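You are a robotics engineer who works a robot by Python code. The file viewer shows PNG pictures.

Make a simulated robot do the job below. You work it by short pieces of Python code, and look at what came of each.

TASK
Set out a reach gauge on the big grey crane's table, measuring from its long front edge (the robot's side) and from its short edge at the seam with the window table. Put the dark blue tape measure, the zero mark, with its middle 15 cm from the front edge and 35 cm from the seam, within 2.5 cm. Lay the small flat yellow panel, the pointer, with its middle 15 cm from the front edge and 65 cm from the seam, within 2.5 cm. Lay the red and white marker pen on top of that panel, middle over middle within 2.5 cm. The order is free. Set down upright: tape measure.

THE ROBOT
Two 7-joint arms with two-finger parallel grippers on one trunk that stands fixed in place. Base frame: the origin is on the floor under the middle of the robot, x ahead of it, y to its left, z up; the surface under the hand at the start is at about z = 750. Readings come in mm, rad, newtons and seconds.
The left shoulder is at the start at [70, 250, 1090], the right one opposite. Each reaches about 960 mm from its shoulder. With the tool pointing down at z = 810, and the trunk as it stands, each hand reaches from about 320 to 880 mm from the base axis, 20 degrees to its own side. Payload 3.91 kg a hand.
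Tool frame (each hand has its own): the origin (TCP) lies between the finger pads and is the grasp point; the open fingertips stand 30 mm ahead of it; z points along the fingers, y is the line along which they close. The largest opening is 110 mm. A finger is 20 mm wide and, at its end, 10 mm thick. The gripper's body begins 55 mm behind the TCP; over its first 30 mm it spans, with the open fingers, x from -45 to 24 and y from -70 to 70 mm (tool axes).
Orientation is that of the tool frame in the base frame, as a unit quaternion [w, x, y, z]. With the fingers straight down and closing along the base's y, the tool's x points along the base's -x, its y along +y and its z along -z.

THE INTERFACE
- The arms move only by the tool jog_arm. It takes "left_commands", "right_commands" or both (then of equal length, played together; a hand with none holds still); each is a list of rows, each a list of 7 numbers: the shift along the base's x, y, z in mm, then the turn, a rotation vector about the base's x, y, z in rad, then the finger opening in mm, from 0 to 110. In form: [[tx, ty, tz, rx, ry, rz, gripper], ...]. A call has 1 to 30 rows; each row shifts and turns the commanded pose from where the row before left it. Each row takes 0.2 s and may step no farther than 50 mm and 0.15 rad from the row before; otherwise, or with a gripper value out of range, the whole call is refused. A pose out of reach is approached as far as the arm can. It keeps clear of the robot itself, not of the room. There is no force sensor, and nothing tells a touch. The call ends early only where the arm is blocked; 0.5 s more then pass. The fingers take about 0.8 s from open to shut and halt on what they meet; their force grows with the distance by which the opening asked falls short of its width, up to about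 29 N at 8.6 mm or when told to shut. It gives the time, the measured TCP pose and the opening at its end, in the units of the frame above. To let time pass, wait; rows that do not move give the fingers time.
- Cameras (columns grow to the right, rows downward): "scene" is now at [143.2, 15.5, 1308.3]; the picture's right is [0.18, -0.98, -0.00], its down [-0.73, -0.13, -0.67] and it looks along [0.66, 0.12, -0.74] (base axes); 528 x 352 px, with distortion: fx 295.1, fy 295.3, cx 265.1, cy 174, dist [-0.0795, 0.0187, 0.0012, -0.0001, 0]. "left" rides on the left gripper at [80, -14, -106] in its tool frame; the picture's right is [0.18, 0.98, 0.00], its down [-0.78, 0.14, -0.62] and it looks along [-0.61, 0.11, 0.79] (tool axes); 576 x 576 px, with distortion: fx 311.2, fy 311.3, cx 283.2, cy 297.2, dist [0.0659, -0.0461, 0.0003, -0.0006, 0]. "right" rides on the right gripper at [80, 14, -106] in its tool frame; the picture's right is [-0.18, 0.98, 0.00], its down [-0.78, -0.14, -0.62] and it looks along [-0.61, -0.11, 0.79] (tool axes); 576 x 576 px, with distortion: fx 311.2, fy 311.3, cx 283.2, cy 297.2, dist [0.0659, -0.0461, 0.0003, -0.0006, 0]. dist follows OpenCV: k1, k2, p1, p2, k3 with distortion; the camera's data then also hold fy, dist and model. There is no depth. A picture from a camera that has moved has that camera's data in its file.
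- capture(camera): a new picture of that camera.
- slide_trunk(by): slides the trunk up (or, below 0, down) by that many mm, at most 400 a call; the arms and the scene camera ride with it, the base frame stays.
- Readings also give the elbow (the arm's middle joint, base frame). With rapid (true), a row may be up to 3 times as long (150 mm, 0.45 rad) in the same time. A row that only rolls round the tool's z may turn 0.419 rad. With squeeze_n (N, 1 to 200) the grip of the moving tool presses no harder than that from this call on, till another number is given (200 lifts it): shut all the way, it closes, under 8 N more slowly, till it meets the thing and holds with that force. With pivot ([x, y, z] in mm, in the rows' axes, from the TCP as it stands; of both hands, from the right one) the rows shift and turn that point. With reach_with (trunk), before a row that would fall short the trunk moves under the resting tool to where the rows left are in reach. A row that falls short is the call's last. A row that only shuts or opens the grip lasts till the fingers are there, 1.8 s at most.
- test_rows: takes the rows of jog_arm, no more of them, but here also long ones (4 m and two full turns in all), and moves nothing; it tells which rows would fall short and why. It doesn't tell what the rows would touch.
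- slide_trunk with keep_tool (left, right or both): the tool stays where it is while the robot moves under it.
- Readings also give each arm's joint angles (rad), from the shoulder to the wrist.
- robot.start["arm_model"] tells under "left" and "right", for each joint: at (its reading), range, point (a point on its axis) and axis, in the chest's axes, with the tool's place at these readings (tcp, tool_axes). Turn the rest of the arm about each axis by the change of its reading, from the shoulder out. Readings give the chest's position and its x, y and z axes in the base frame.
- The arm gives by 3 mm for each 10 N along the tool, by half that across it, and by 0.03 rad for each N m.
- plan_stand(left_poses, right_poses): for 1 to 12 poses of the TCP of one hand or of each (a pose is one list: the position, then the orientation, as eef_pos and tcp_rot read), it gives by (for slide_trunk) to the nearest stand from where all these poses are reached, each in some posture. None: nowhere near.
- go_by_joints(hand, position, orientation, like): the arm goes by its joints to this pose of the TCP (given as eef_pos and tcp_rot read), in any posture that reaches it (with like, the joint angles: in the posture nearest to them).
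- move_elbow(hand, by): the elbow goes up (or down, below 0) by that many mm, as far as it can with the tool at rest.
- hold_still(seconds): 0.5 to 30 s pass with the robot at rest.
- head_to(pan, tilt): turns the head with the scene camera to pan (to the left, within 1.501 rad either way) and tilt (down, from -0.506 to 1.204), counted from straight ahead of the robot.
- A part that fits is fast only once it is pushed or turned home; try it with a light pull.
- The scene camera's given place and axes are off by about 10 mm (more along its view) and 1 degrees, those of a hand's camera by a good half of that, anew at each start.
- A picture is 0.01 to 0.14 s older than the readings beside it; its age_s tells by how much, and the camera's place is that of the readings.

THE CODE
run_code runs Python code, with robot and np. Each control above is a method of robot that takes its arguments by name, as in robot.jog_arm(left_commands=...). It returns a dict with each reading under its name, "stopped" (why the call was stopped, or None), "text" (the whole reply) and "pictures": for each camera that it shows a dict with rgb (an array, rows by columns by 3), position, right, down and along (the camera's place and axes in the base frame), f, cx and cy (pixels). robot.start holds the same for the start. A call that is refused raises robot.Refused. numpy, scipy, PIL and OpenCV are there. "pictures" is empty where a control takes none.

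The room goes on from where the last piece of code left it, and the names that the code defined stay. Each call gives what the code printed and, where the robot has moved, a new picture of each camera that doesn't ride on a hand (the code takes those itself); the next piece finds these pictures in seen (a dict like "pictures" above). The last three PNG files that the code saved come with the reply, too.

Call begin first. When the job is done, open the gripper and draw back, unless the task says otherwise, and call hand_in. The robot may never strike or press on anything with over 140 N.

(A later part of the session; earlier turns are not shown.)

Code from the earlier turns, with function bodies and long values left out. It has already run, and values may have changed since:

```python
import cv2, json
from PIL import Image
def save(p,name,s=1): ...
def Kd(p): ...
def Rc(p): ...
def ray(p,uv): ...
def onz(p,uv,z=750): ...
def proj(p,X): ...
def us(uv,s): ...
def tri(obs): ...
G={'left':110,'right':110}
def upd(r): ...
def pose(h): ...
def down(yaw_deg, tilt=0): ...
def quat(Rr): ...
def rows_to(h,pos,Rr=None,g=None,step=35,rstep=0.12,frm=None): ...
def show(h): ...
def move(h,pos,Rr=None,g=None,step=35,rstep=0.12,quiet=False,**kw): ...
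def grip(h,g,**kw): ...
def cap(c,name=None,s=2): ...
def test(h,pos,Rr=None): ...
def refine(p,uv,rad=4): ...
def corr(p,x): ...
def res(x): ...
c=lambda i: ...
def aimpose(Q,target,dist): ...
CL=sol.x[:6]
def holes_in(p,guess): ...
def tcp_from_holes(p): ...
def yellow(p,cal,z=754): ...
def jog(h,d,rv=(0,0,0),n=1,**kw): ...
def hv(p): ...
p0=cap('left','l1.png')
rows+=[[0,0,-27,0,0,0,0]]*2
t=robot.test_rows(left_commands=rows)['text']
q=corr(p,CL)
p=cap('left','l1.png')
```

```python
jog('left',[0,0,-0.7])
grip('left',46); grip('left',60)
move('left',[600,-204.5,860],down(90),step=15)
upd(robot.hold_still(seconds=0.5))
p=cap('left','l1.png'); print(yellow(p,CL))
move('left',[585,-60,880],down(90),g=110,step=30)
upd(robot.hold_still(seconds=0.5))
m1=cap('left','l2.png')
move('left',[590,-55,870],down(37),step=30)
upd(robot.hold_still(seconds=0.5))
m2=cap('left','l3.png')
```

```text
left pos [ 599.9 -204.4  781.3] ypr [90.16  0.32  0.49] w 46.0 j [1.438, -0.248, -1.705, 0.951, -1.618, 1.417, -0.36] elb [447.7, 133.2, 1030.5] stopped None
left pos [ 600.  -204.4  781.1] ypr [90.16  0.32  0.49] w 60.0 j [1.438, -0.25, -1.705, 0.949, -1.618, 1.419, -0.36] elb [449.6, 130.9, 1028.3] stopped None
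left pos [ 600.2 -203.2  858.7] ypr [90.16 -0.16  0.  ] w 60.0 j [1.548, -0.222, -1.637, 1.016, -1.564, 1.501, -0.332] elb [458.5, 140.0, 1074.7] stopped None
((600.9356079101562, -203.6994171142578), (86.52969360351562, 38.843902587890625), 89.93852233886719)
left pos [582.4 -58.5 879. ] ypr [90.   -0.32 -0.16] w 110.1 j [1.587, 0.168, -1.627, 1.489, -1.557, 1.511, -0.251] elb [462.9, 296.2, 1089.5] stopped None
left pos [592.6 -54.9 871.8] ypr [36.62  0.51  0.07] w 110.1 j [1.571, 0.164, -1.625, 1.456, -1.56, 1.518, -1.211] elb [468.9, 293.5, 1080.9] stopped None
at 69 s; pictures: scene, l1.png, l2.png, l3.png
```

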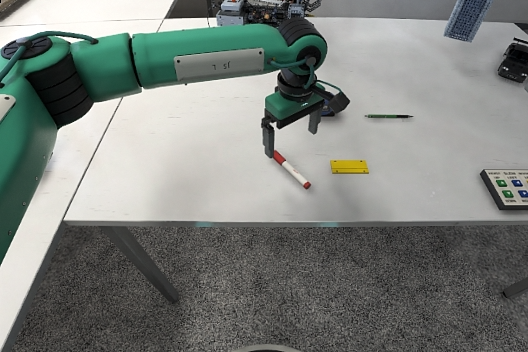

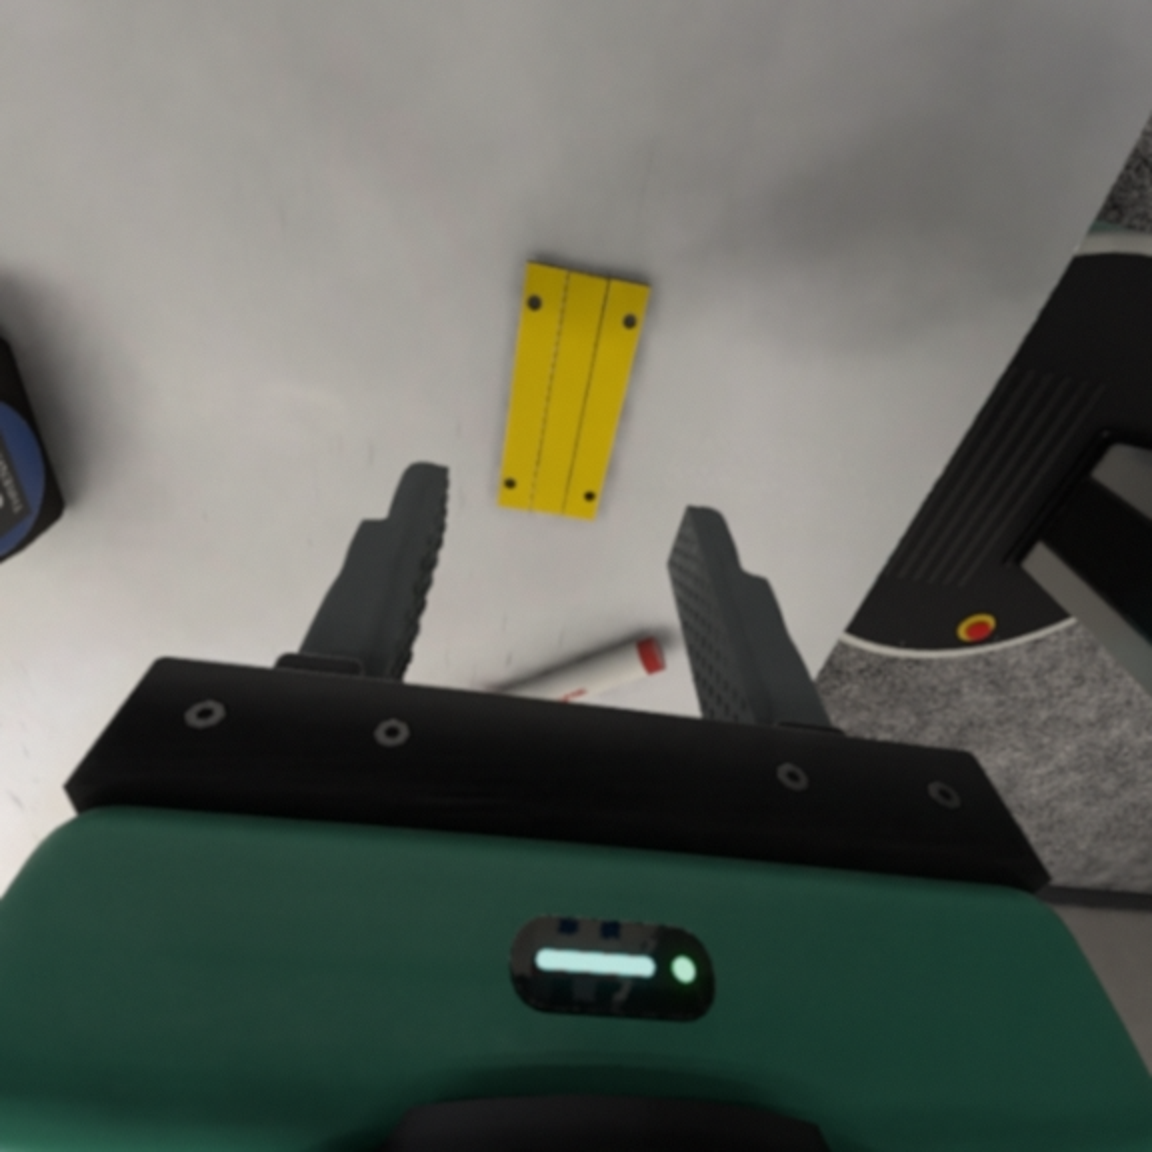

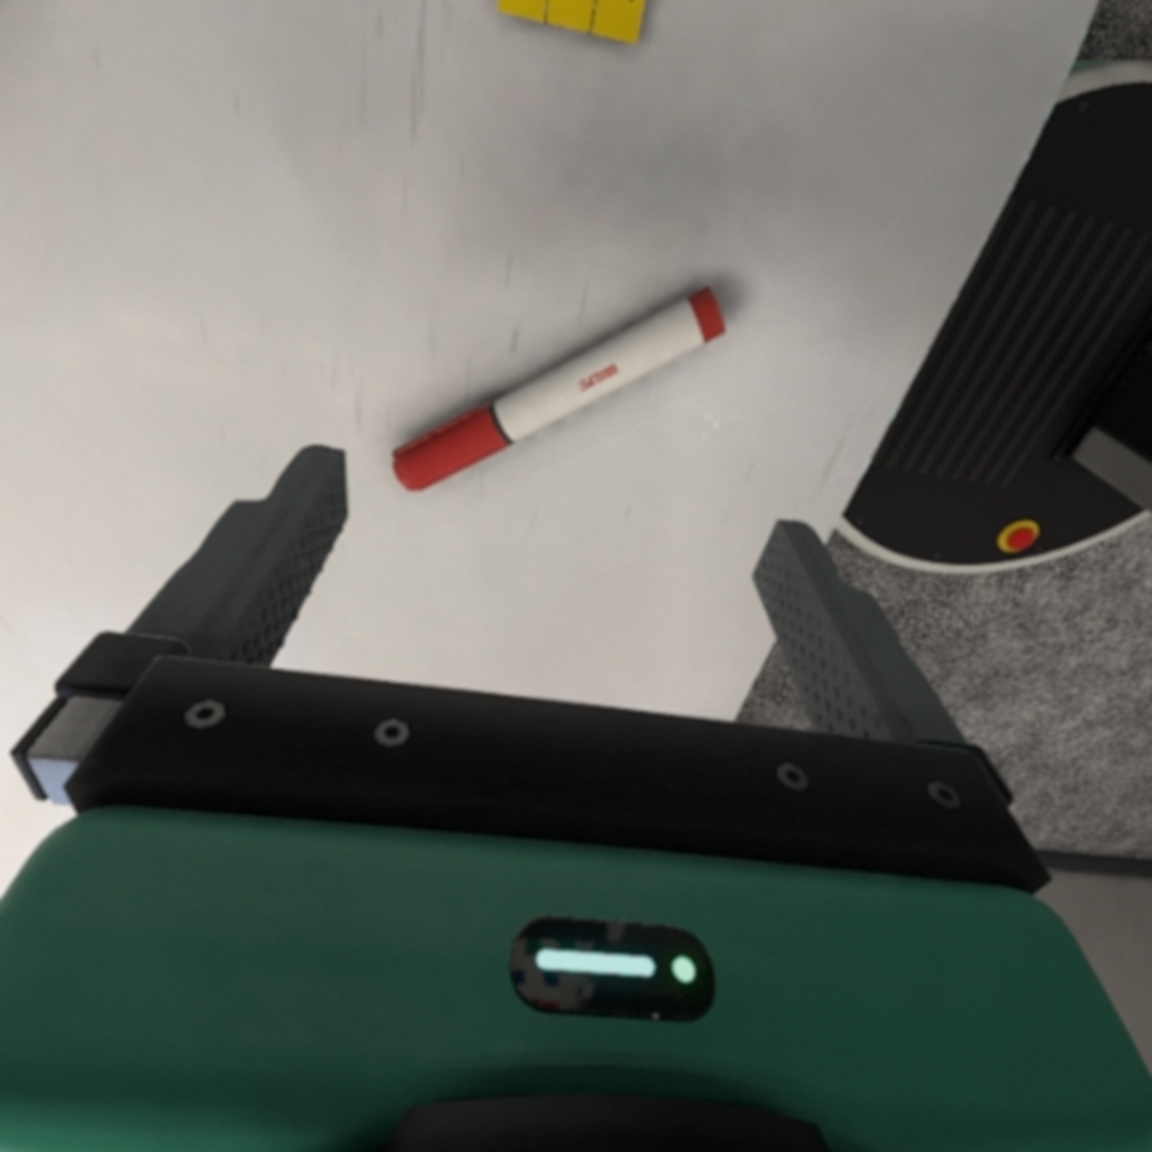

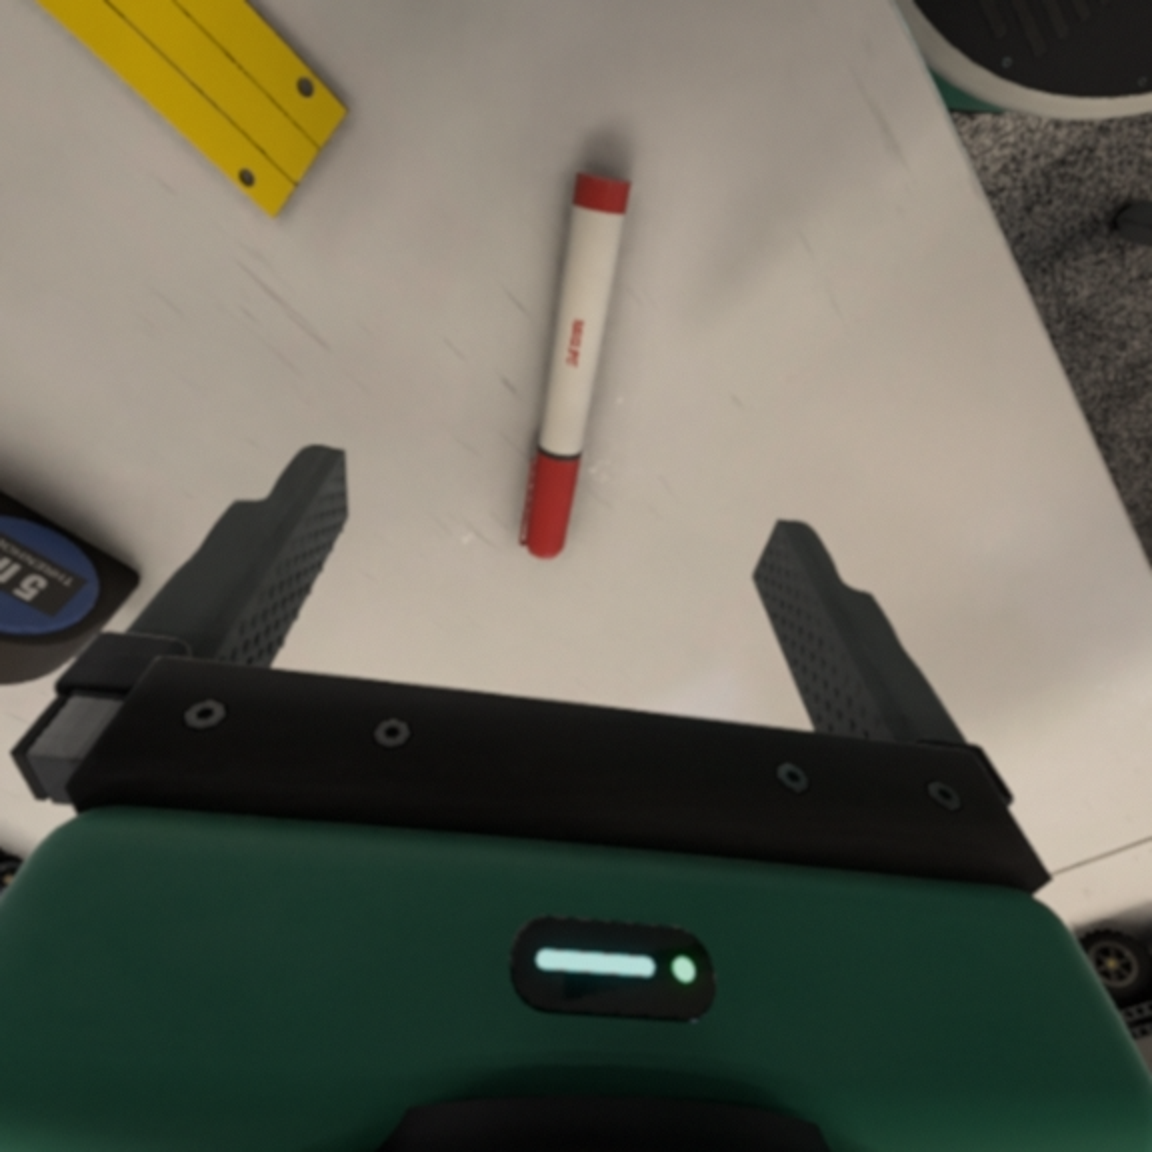

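```python
q1=corr(m1,CL);q2=corr(m2,CL)
for z in (759,):
    a=onz(q1,us((717,309),2),z);b=onz(q1,us((399,474),2),z);print(a,b,(a+b)/2,np.linalg.norm(a-b),np.degrees(np.arctan2(*(b-a)[1::-1])))
    a=onz(q2,us((603,177),2),z);b=onz(q2,us((544,552),2),z);print(a,b,(a+b)/2,np.linalg.norm(a-b),np.degrees(np.arctan2(*(b-a)[1::-1])))
    for u,v in [((572,215),(624,219)),((540,445),(582,449)),((536,465),(579,467)),((520,535),(566,537))]:
        a=onz(q2,us(u,2),z);b=onz(q2,us(v,2),z);print(a,b,(a+b)/2,np.linalg.norm(a-b))
Image.fromarray(m2['rgb'][70:290,230:340]).resize((550,1100),Image.BICUBIC).save('crop.png')
```

```text
[536.81 -95.93 759.  ] [644.22 -13.83 759.  ] [590.52 -54.88 759.  ] 135.19551923817613 37.390952333389556
[536.58 -95.45 759.  ] [642.79 -12.3  759.  ] [589.68 -53.88 759.  ] 134.8821054016184 38.05788137622391
[549.75 -94.76 759.  ] [538.82 -83.04 759.  ] [544.29 -88.9  759.  ] 16.025509585556556
[609.34 -48.56 759.  ] [598.75 -36.27 759.  ] [604.05 -42.41 759.  ] 16.225565894763932
[616.33 -43.73 759.  ] [604.68 -31.49 759.  ] [610.51 -37.61 759.  ] 16.892332585831184
[644.07 -25.52 759.  ] [630.63 -11.32 759.  ] [637.35 -18.42 759.  ] 19.549915781097535
at 69 s; pictures: crop.png
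```

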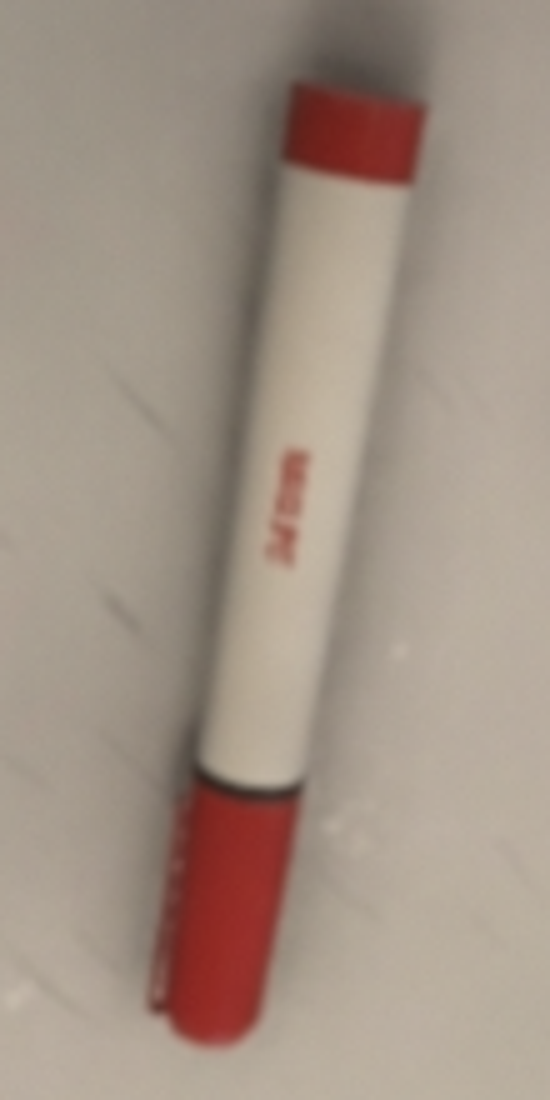

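```python
move('left',[590,-54.2,812],down(37.7),g=50,step=20)
upd(robot.hold_still(seconds=0.7))
m3=cap('left','l1.png')
def red_ends(p,z=758.5):
    hsv=cv2.cvtColor(p['rgb'],cv2.COLOR_RGB2HSV)
    m=(((hsv[...,0]<8)|(hsv[...,0]>172))&(hsv[...,1]>130)&(hsv[...,2]>60)).astype(np.uint8)
    cs,_=cv2.findContours(m,cv2.RETR_EXTERNAL,cv2.CHAIN_APPROX_NONE)
    q=corr(p,CL); out=[]
    for cn in sorted(cs,key=cv2.contourArea,reverse=True)[:3]:
        if cv2.contourArea(cn)<60: continue
        W=np.array([onz(q,tuple(map(float,u)),z)[:2] for u in cn[:,0]],np.float32)
        r=cv2.minAreaRect(W); out.append((np.round(r[0],1),np.round(r[1],1),round(r[2],1)))
    return out
print(red_ends(m2));print(red_ends(m3))
```

```text
left pos [589.1 -54.5 813.1] ypr [37.45 -0.18 -0.18] w 79.8 j [1.494, 0.164, -1.677, 1.454, -1.637, 1.44, -1.189] elb [468.0, 296.2, 1050.5] stopped None
[(array([626.2, -26.4]), array([47.7, 17.4]), 38.1), (array([539.9, -92.6]), array([ 7.8, 15.4]), 37.5)]
[(array([628. , -25.9]), array([48.8, 17.4]), 37.3), (array([540.4, -92.6]), array([ 8. , 15.5]), 37.1)]
at 71 s; pictures: scene, l1.png
```

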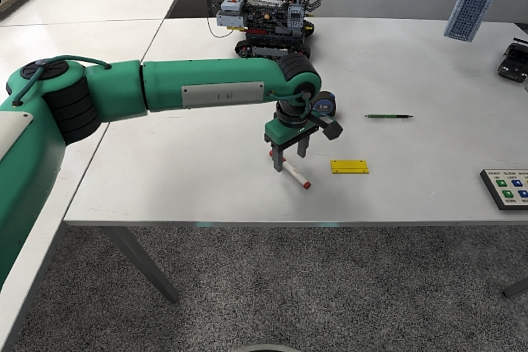

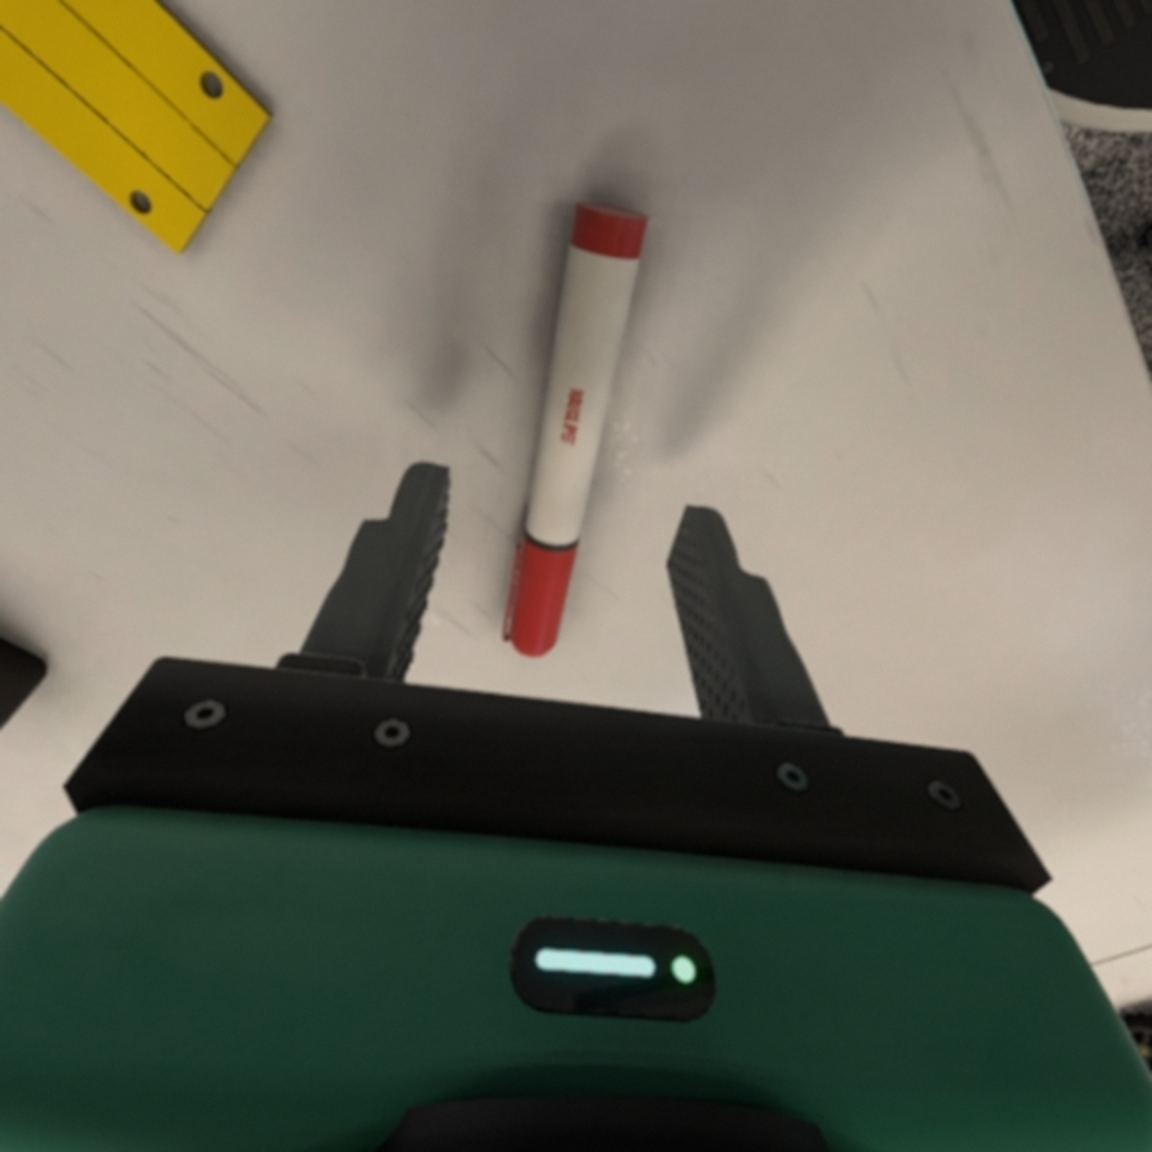

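```python
move('left',[590,-54.0,783.5],down(37.7),g=40,step=8)
upd(robot.hold_still(seconds=0.5)); show('left')
m4=cap('left','l1.png'); re=red_ends(m4); print(re)
if len(re)>=2 and np.linalg.norm(re[0][0]-[628,-26])<6:
    grip('left',0,squeeze_n=12)
    upd(robot.hold_still(seconds=0.5)); show('left')
    m5=cap('left','l2.png'); zg=pose('left')[0][2]; print(red_ends(m5))
    jog('left',[0,0,35],n=5); show('left')
    m6=cap('left','l3.png')
```

```text
left pos [589.7 -54.1 784.4] ypr [38.03  0.   -0.  ] w 40.1 j [1.457, 0.157, -1.7, 1.431, -1.665, 1.407, -1.189] elb [465.1, 293.4, 1038.9] stopped None
left pos [589.7 -54.3 784.1] ypr [38.03  0.   -0.  ] w 40.1 j [1.457, 0.157, -1.7, 1.431, -1.665, 1.407, -1.19] elb [465.1, 293.4, 1038.9] stopped None
[(array([625.1, -27.5]), array([41.5, 17.4]), 37.6), (array([539.9, -92.5]), array([ 8.2, 15.6]), 37.6)]
left pos [589.8 -54.  784.2] ypr [38.03  0.03 -0.25] w 16.3 j [1.456, 0.157, -1.7, 1.431, -1.667, 1.405, -1.19] elb [465.1, 293.4, 1038.9] stopped None
left pos [589.7 -54.  784.2] ypr [38.03  0.03 -0.25] w 16.3 j [1.456, 0.157, -1.7, 1.431, -1.667, 1.405, -1.189] elb [465.1, 293.4, 1038.9] stopped None
[(array([539.8, -91.9]), array([ 8.2, 15.7]), 38.0), (array([624.1, -24.7]), array([39.8, 13. ]), 37.7)]
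left pos [590.7 -53.6 819.4] ypr [38.03  0.03 -0.25] w 16.3 j [1.501, 0.166, -1.669, 1.454, -1.628, 1.45, -1.183] elb [467.8, 299.7, 1056.6] stopped None
at 77 s; pictures: scene, l1.png, l2.png, l3.png
```

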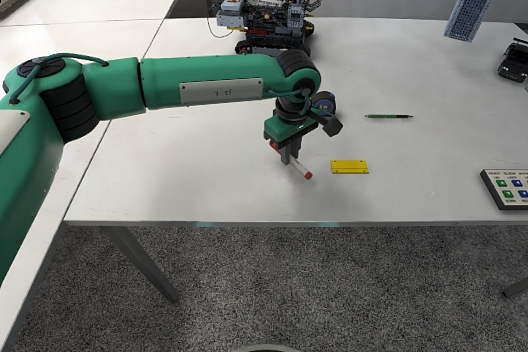

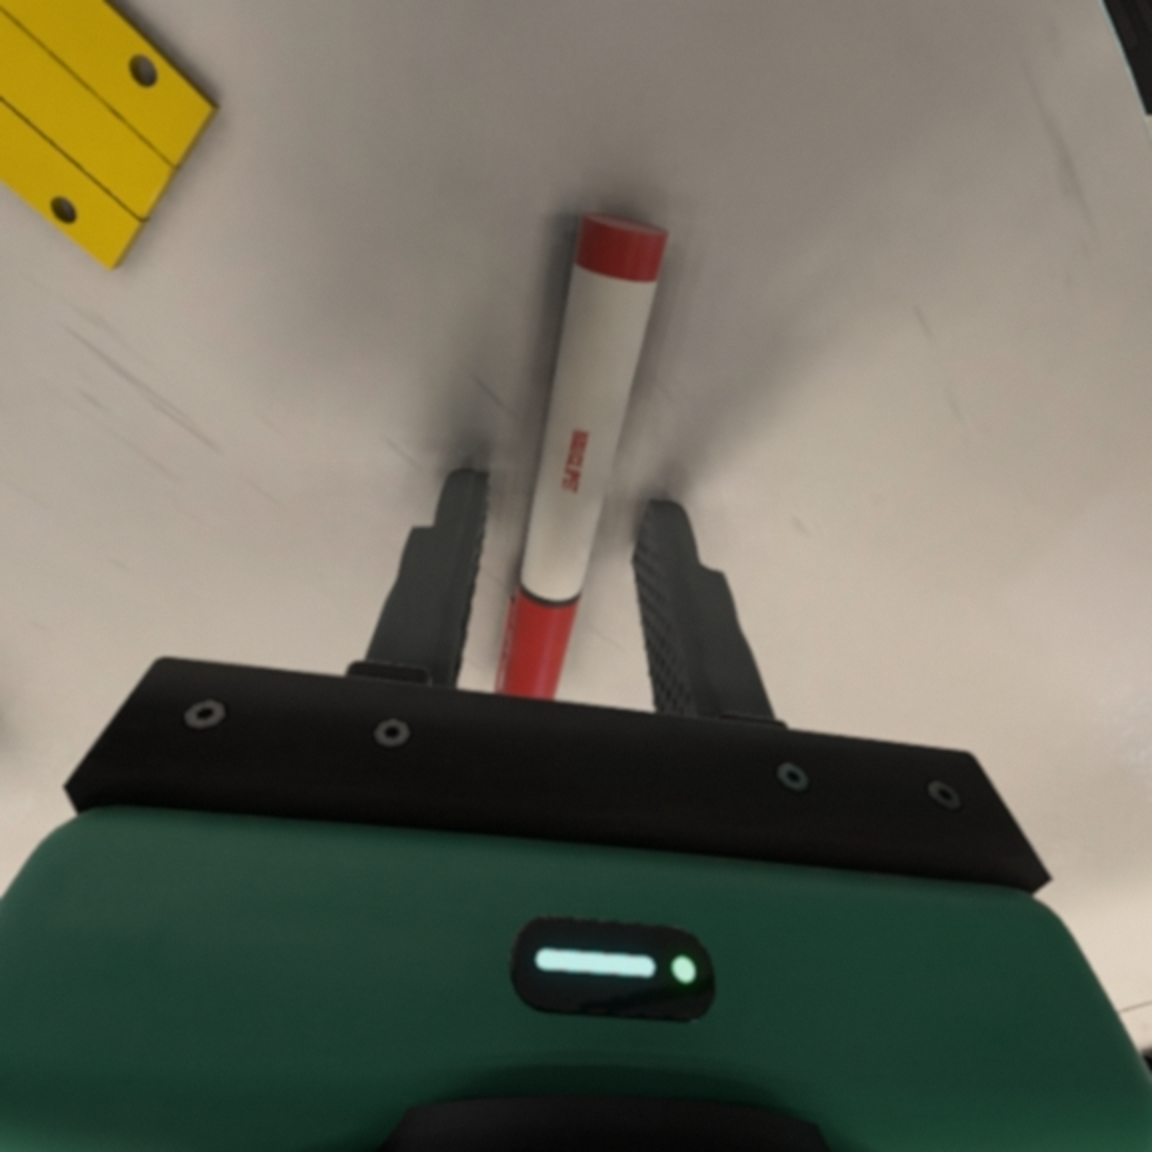

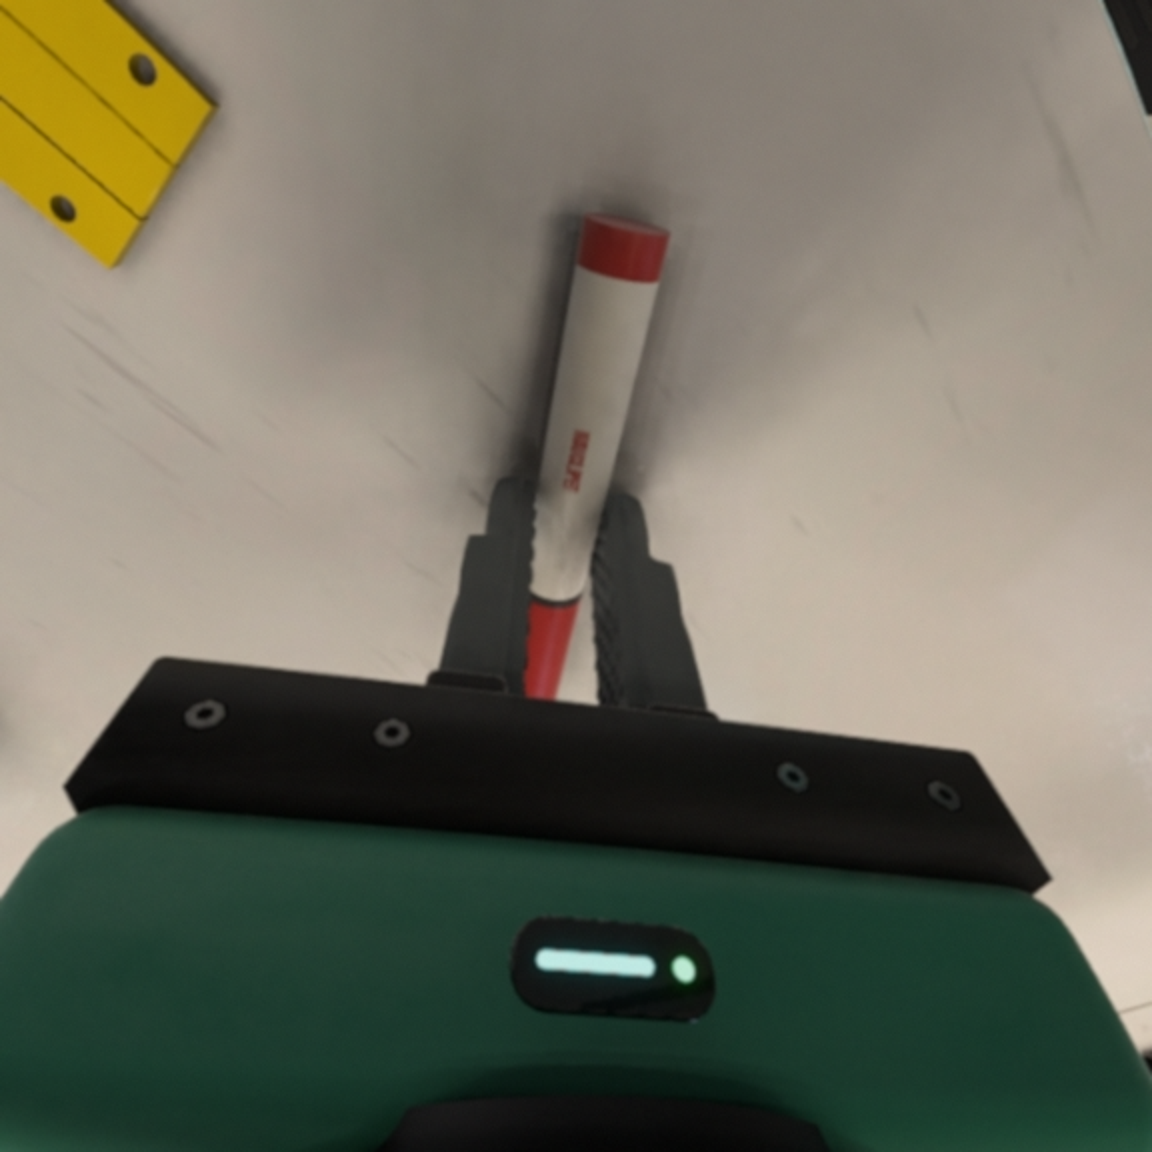

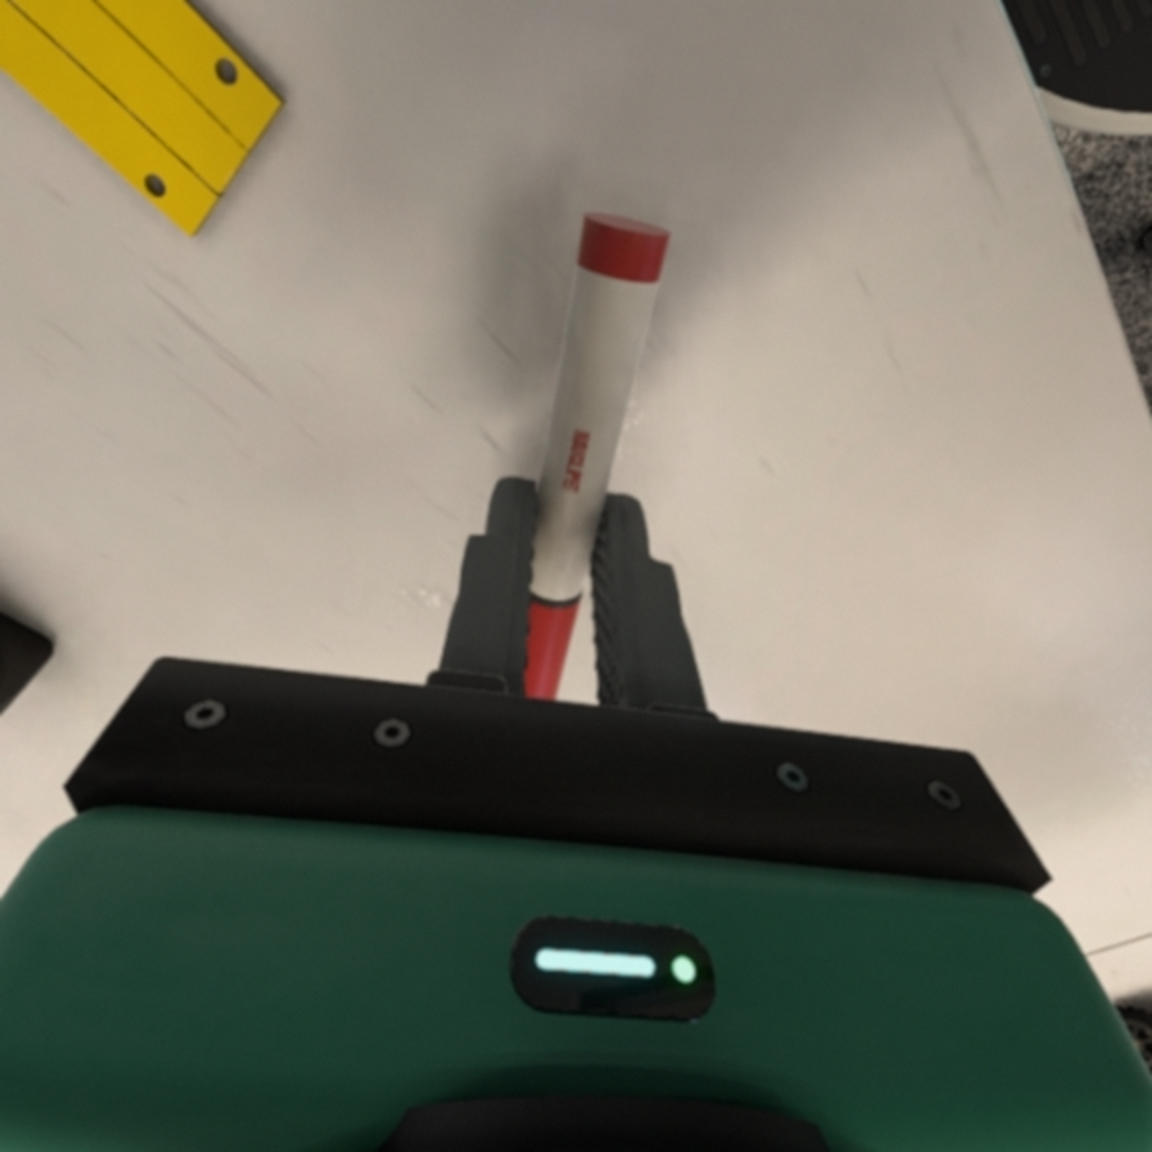

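```python
move('left',[599.5,-203.7,818],down(90),step=18,rstep=0.1)
upd(robot.hold_still(seconds=0.5))
p=cap('left','l1.png'); print(yellow(p,CL))
move('left',[599.5,-203.7,794],down(90),step=8)
upd(robot.hold_still(seconds=0.5)); show('left')
p=cap('left','l2.png'); print(yellow(p,CL))
```

```text
left pos [ 600.3 -206.1  817.2] ypr [90.08 -0.08  0.4 ] w 16.3 j [1.473, -0.239, -1.648, 0.979, -1.627, 1.475, -0.346] elb [451.9, 136.5, 1044.4] stopped None
((611.738525390625, -221.72723388671875), (12.58853816986084, 49.877830505371094), 0.09284494072198868)
left pos [ 597.7 -201.4  792.2] ypr [89.92 -0.08 -0.08] w 16.3 j [1.44, -0.23, -1.667, 0.986, -1.644, 1.442, -0.346] elb [452.9, 138.2, 1029.8] stopped None
left pos [ 597.7 -201.5  792.1] ypr [89.92 -0.08 -0.08] w 16.3 j [1.44, -0.232, -1.667, 0.984, -1.644, 1.442, -0.346] elb [452.9, 138.2, 1029.8] stopped None
((612.3309326171875, -223.09434509277344), (12.634860038757324, 45.181766510009766), 0.12521597743034363)
at 81 s; pictures: scene, l1.png, l2.png
```

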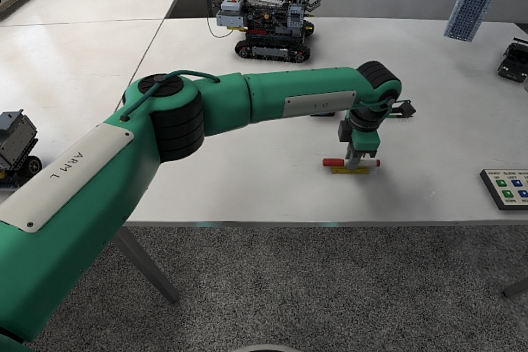

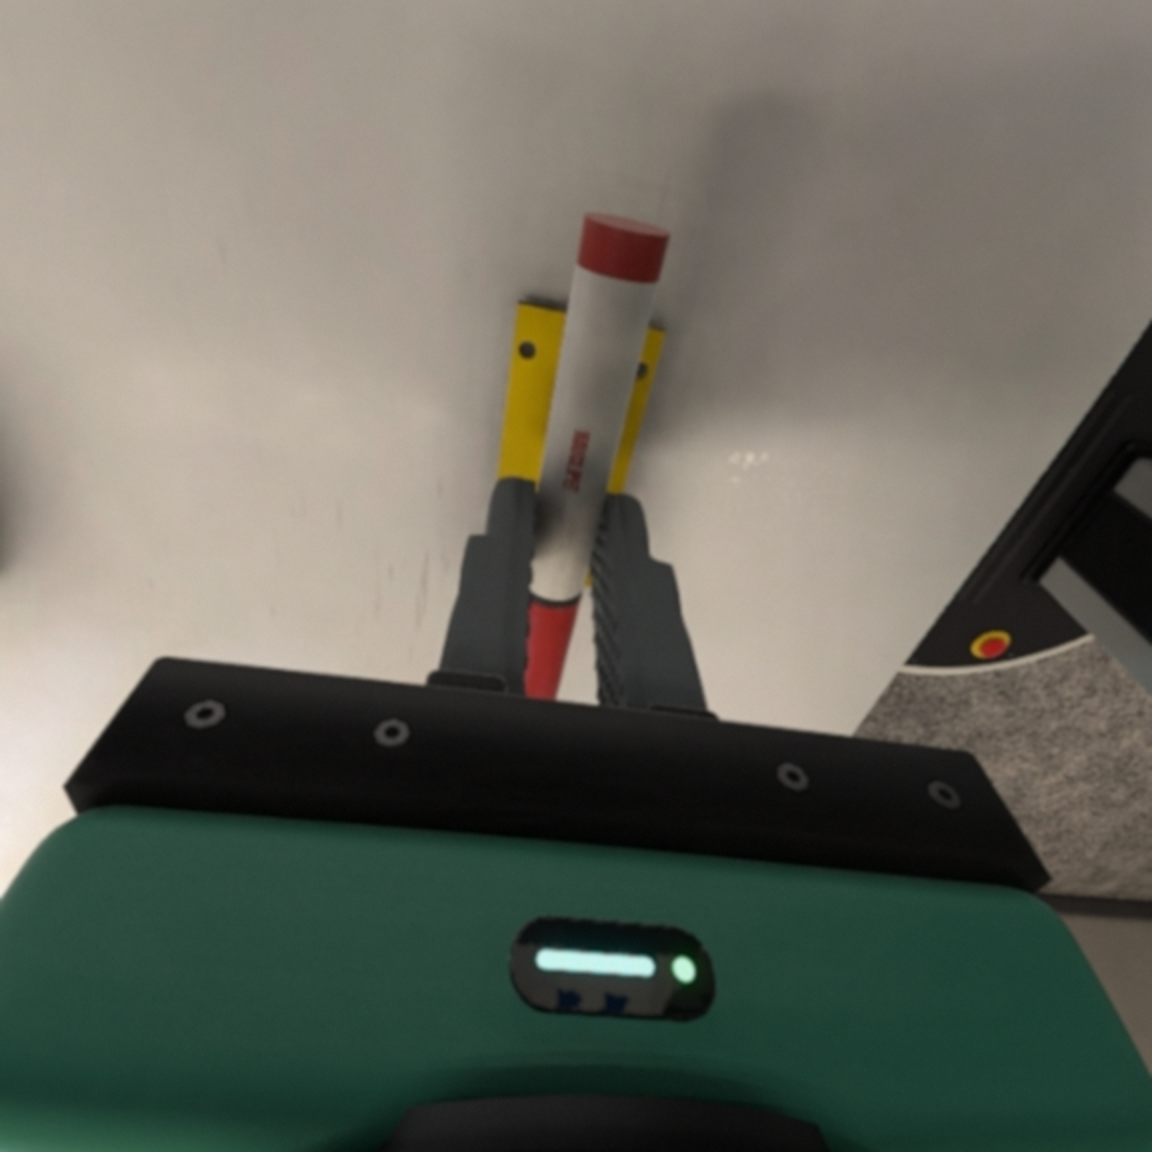

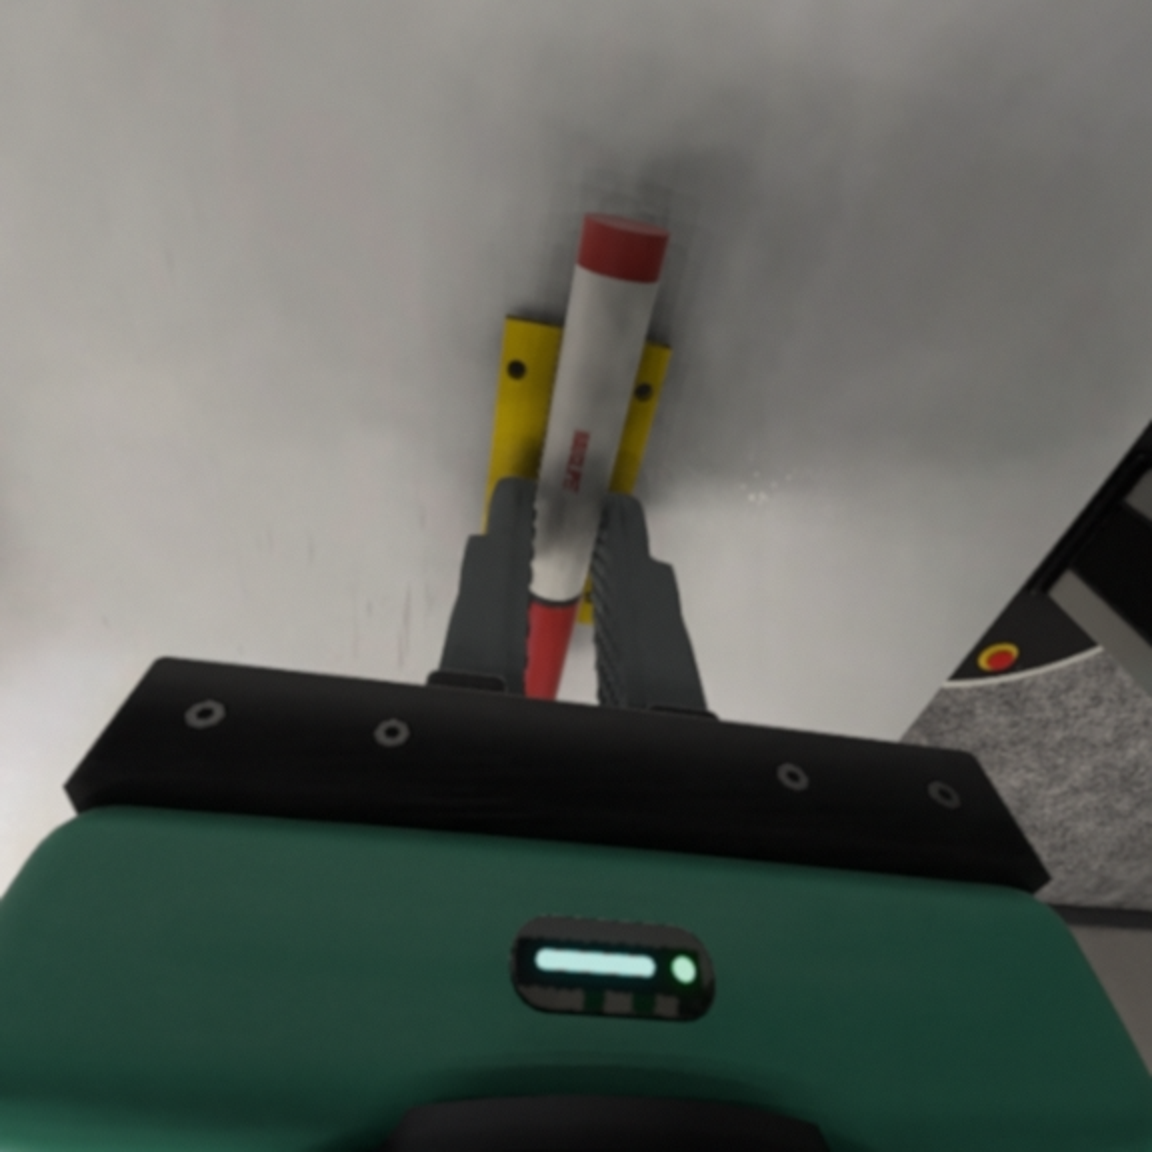

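```python
jog('left',[1.5,-1.5,-2],n=2); upd(robot.hold_still(seconds=0.5)); show('left')
z=pose('left')[0][2]
jog('left',[0,0,787.0-z],n=3); upd(robot.hold_still(seconds=0.5)); show('left')
z=pose('left')[0][2]
if z>788: 
    jog('left',[0,0,-1],n=2); upd(robot.hold_still(seconds=0.5)); show('left')
p=cap('left','l1.png')
grip('left',20); upd(robot.hold_still(seconds=1.5))
p=cap('left','l2.png'); print(red_ends(p,762))
grip('left',28); upd(robot.hold_still(seconds=2))
p=cap('left','l3.png'); print(red_ends(p,762))
```

```text
left pos [ 599.3 -203.7  790.4] ypr [89.92 -0.08 -0.08] w 16.3 j [1.438, -0.237, -1.667, 0.972, -1.644, 1.44, -0.353] elb [449.7, 137.2, 1032.8] stopped None
left pos [ 599.3 -203.8  789.8] ypr [89.92 -0.08 -0.08] w 16.3 j [1.435, -0.237, -1.669, 0.97, -1.646, 1.438, -0.353] elb [450.9, 135.5, 1030.0] stopped None
left pos [ 601.5 -204.6  788.8] ypr [89.92 -0.08 -0.08] w 16.3 j [1.435, -0.243, -1.67, 0.962, -1.646, 1.436, -0.358] elb [448.2, 135.8, 1031.5] stopped None
left pos [ 601.4 -204.5  788.4] ypr [89.92  0.08  0.08] w 20.2 j [1.433, -0.244, -1.67, 0.956, -1.644, 1.44, -0.36] elb [449.6, 135.1, 1030.8] stopped None
[(array([ 599.4, -158.2]), array([15.5, 41.2]), 0.7), (array([ 599.6, -267.1]), array([15.5,  8.3]), 0.3), (array([ 458.7, -177.2]), array([6.2, 7.8]), 52.3)]
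left pos [ 601.4 -204.6  788.3] ypr [89.92  0.16  0.16] w 27.7 j [1.433, -0.244, -1.67, 0.955, -1.644, 1.44, -0.361] elb [449.6, 135.1, 1030.8] stopped None
[(array([ 601.2, -158.8]), array([42.1, 18.3]), 88.5), (array([ 599.7, -267. ]), array([ 8.1, 15.5]), 89.4), (array([ 459.1, -177.4]), array([6.5, 7.8]), 55.6)]
at 91 s; pictures: scene, l1.png, l2.png, l3.png
```

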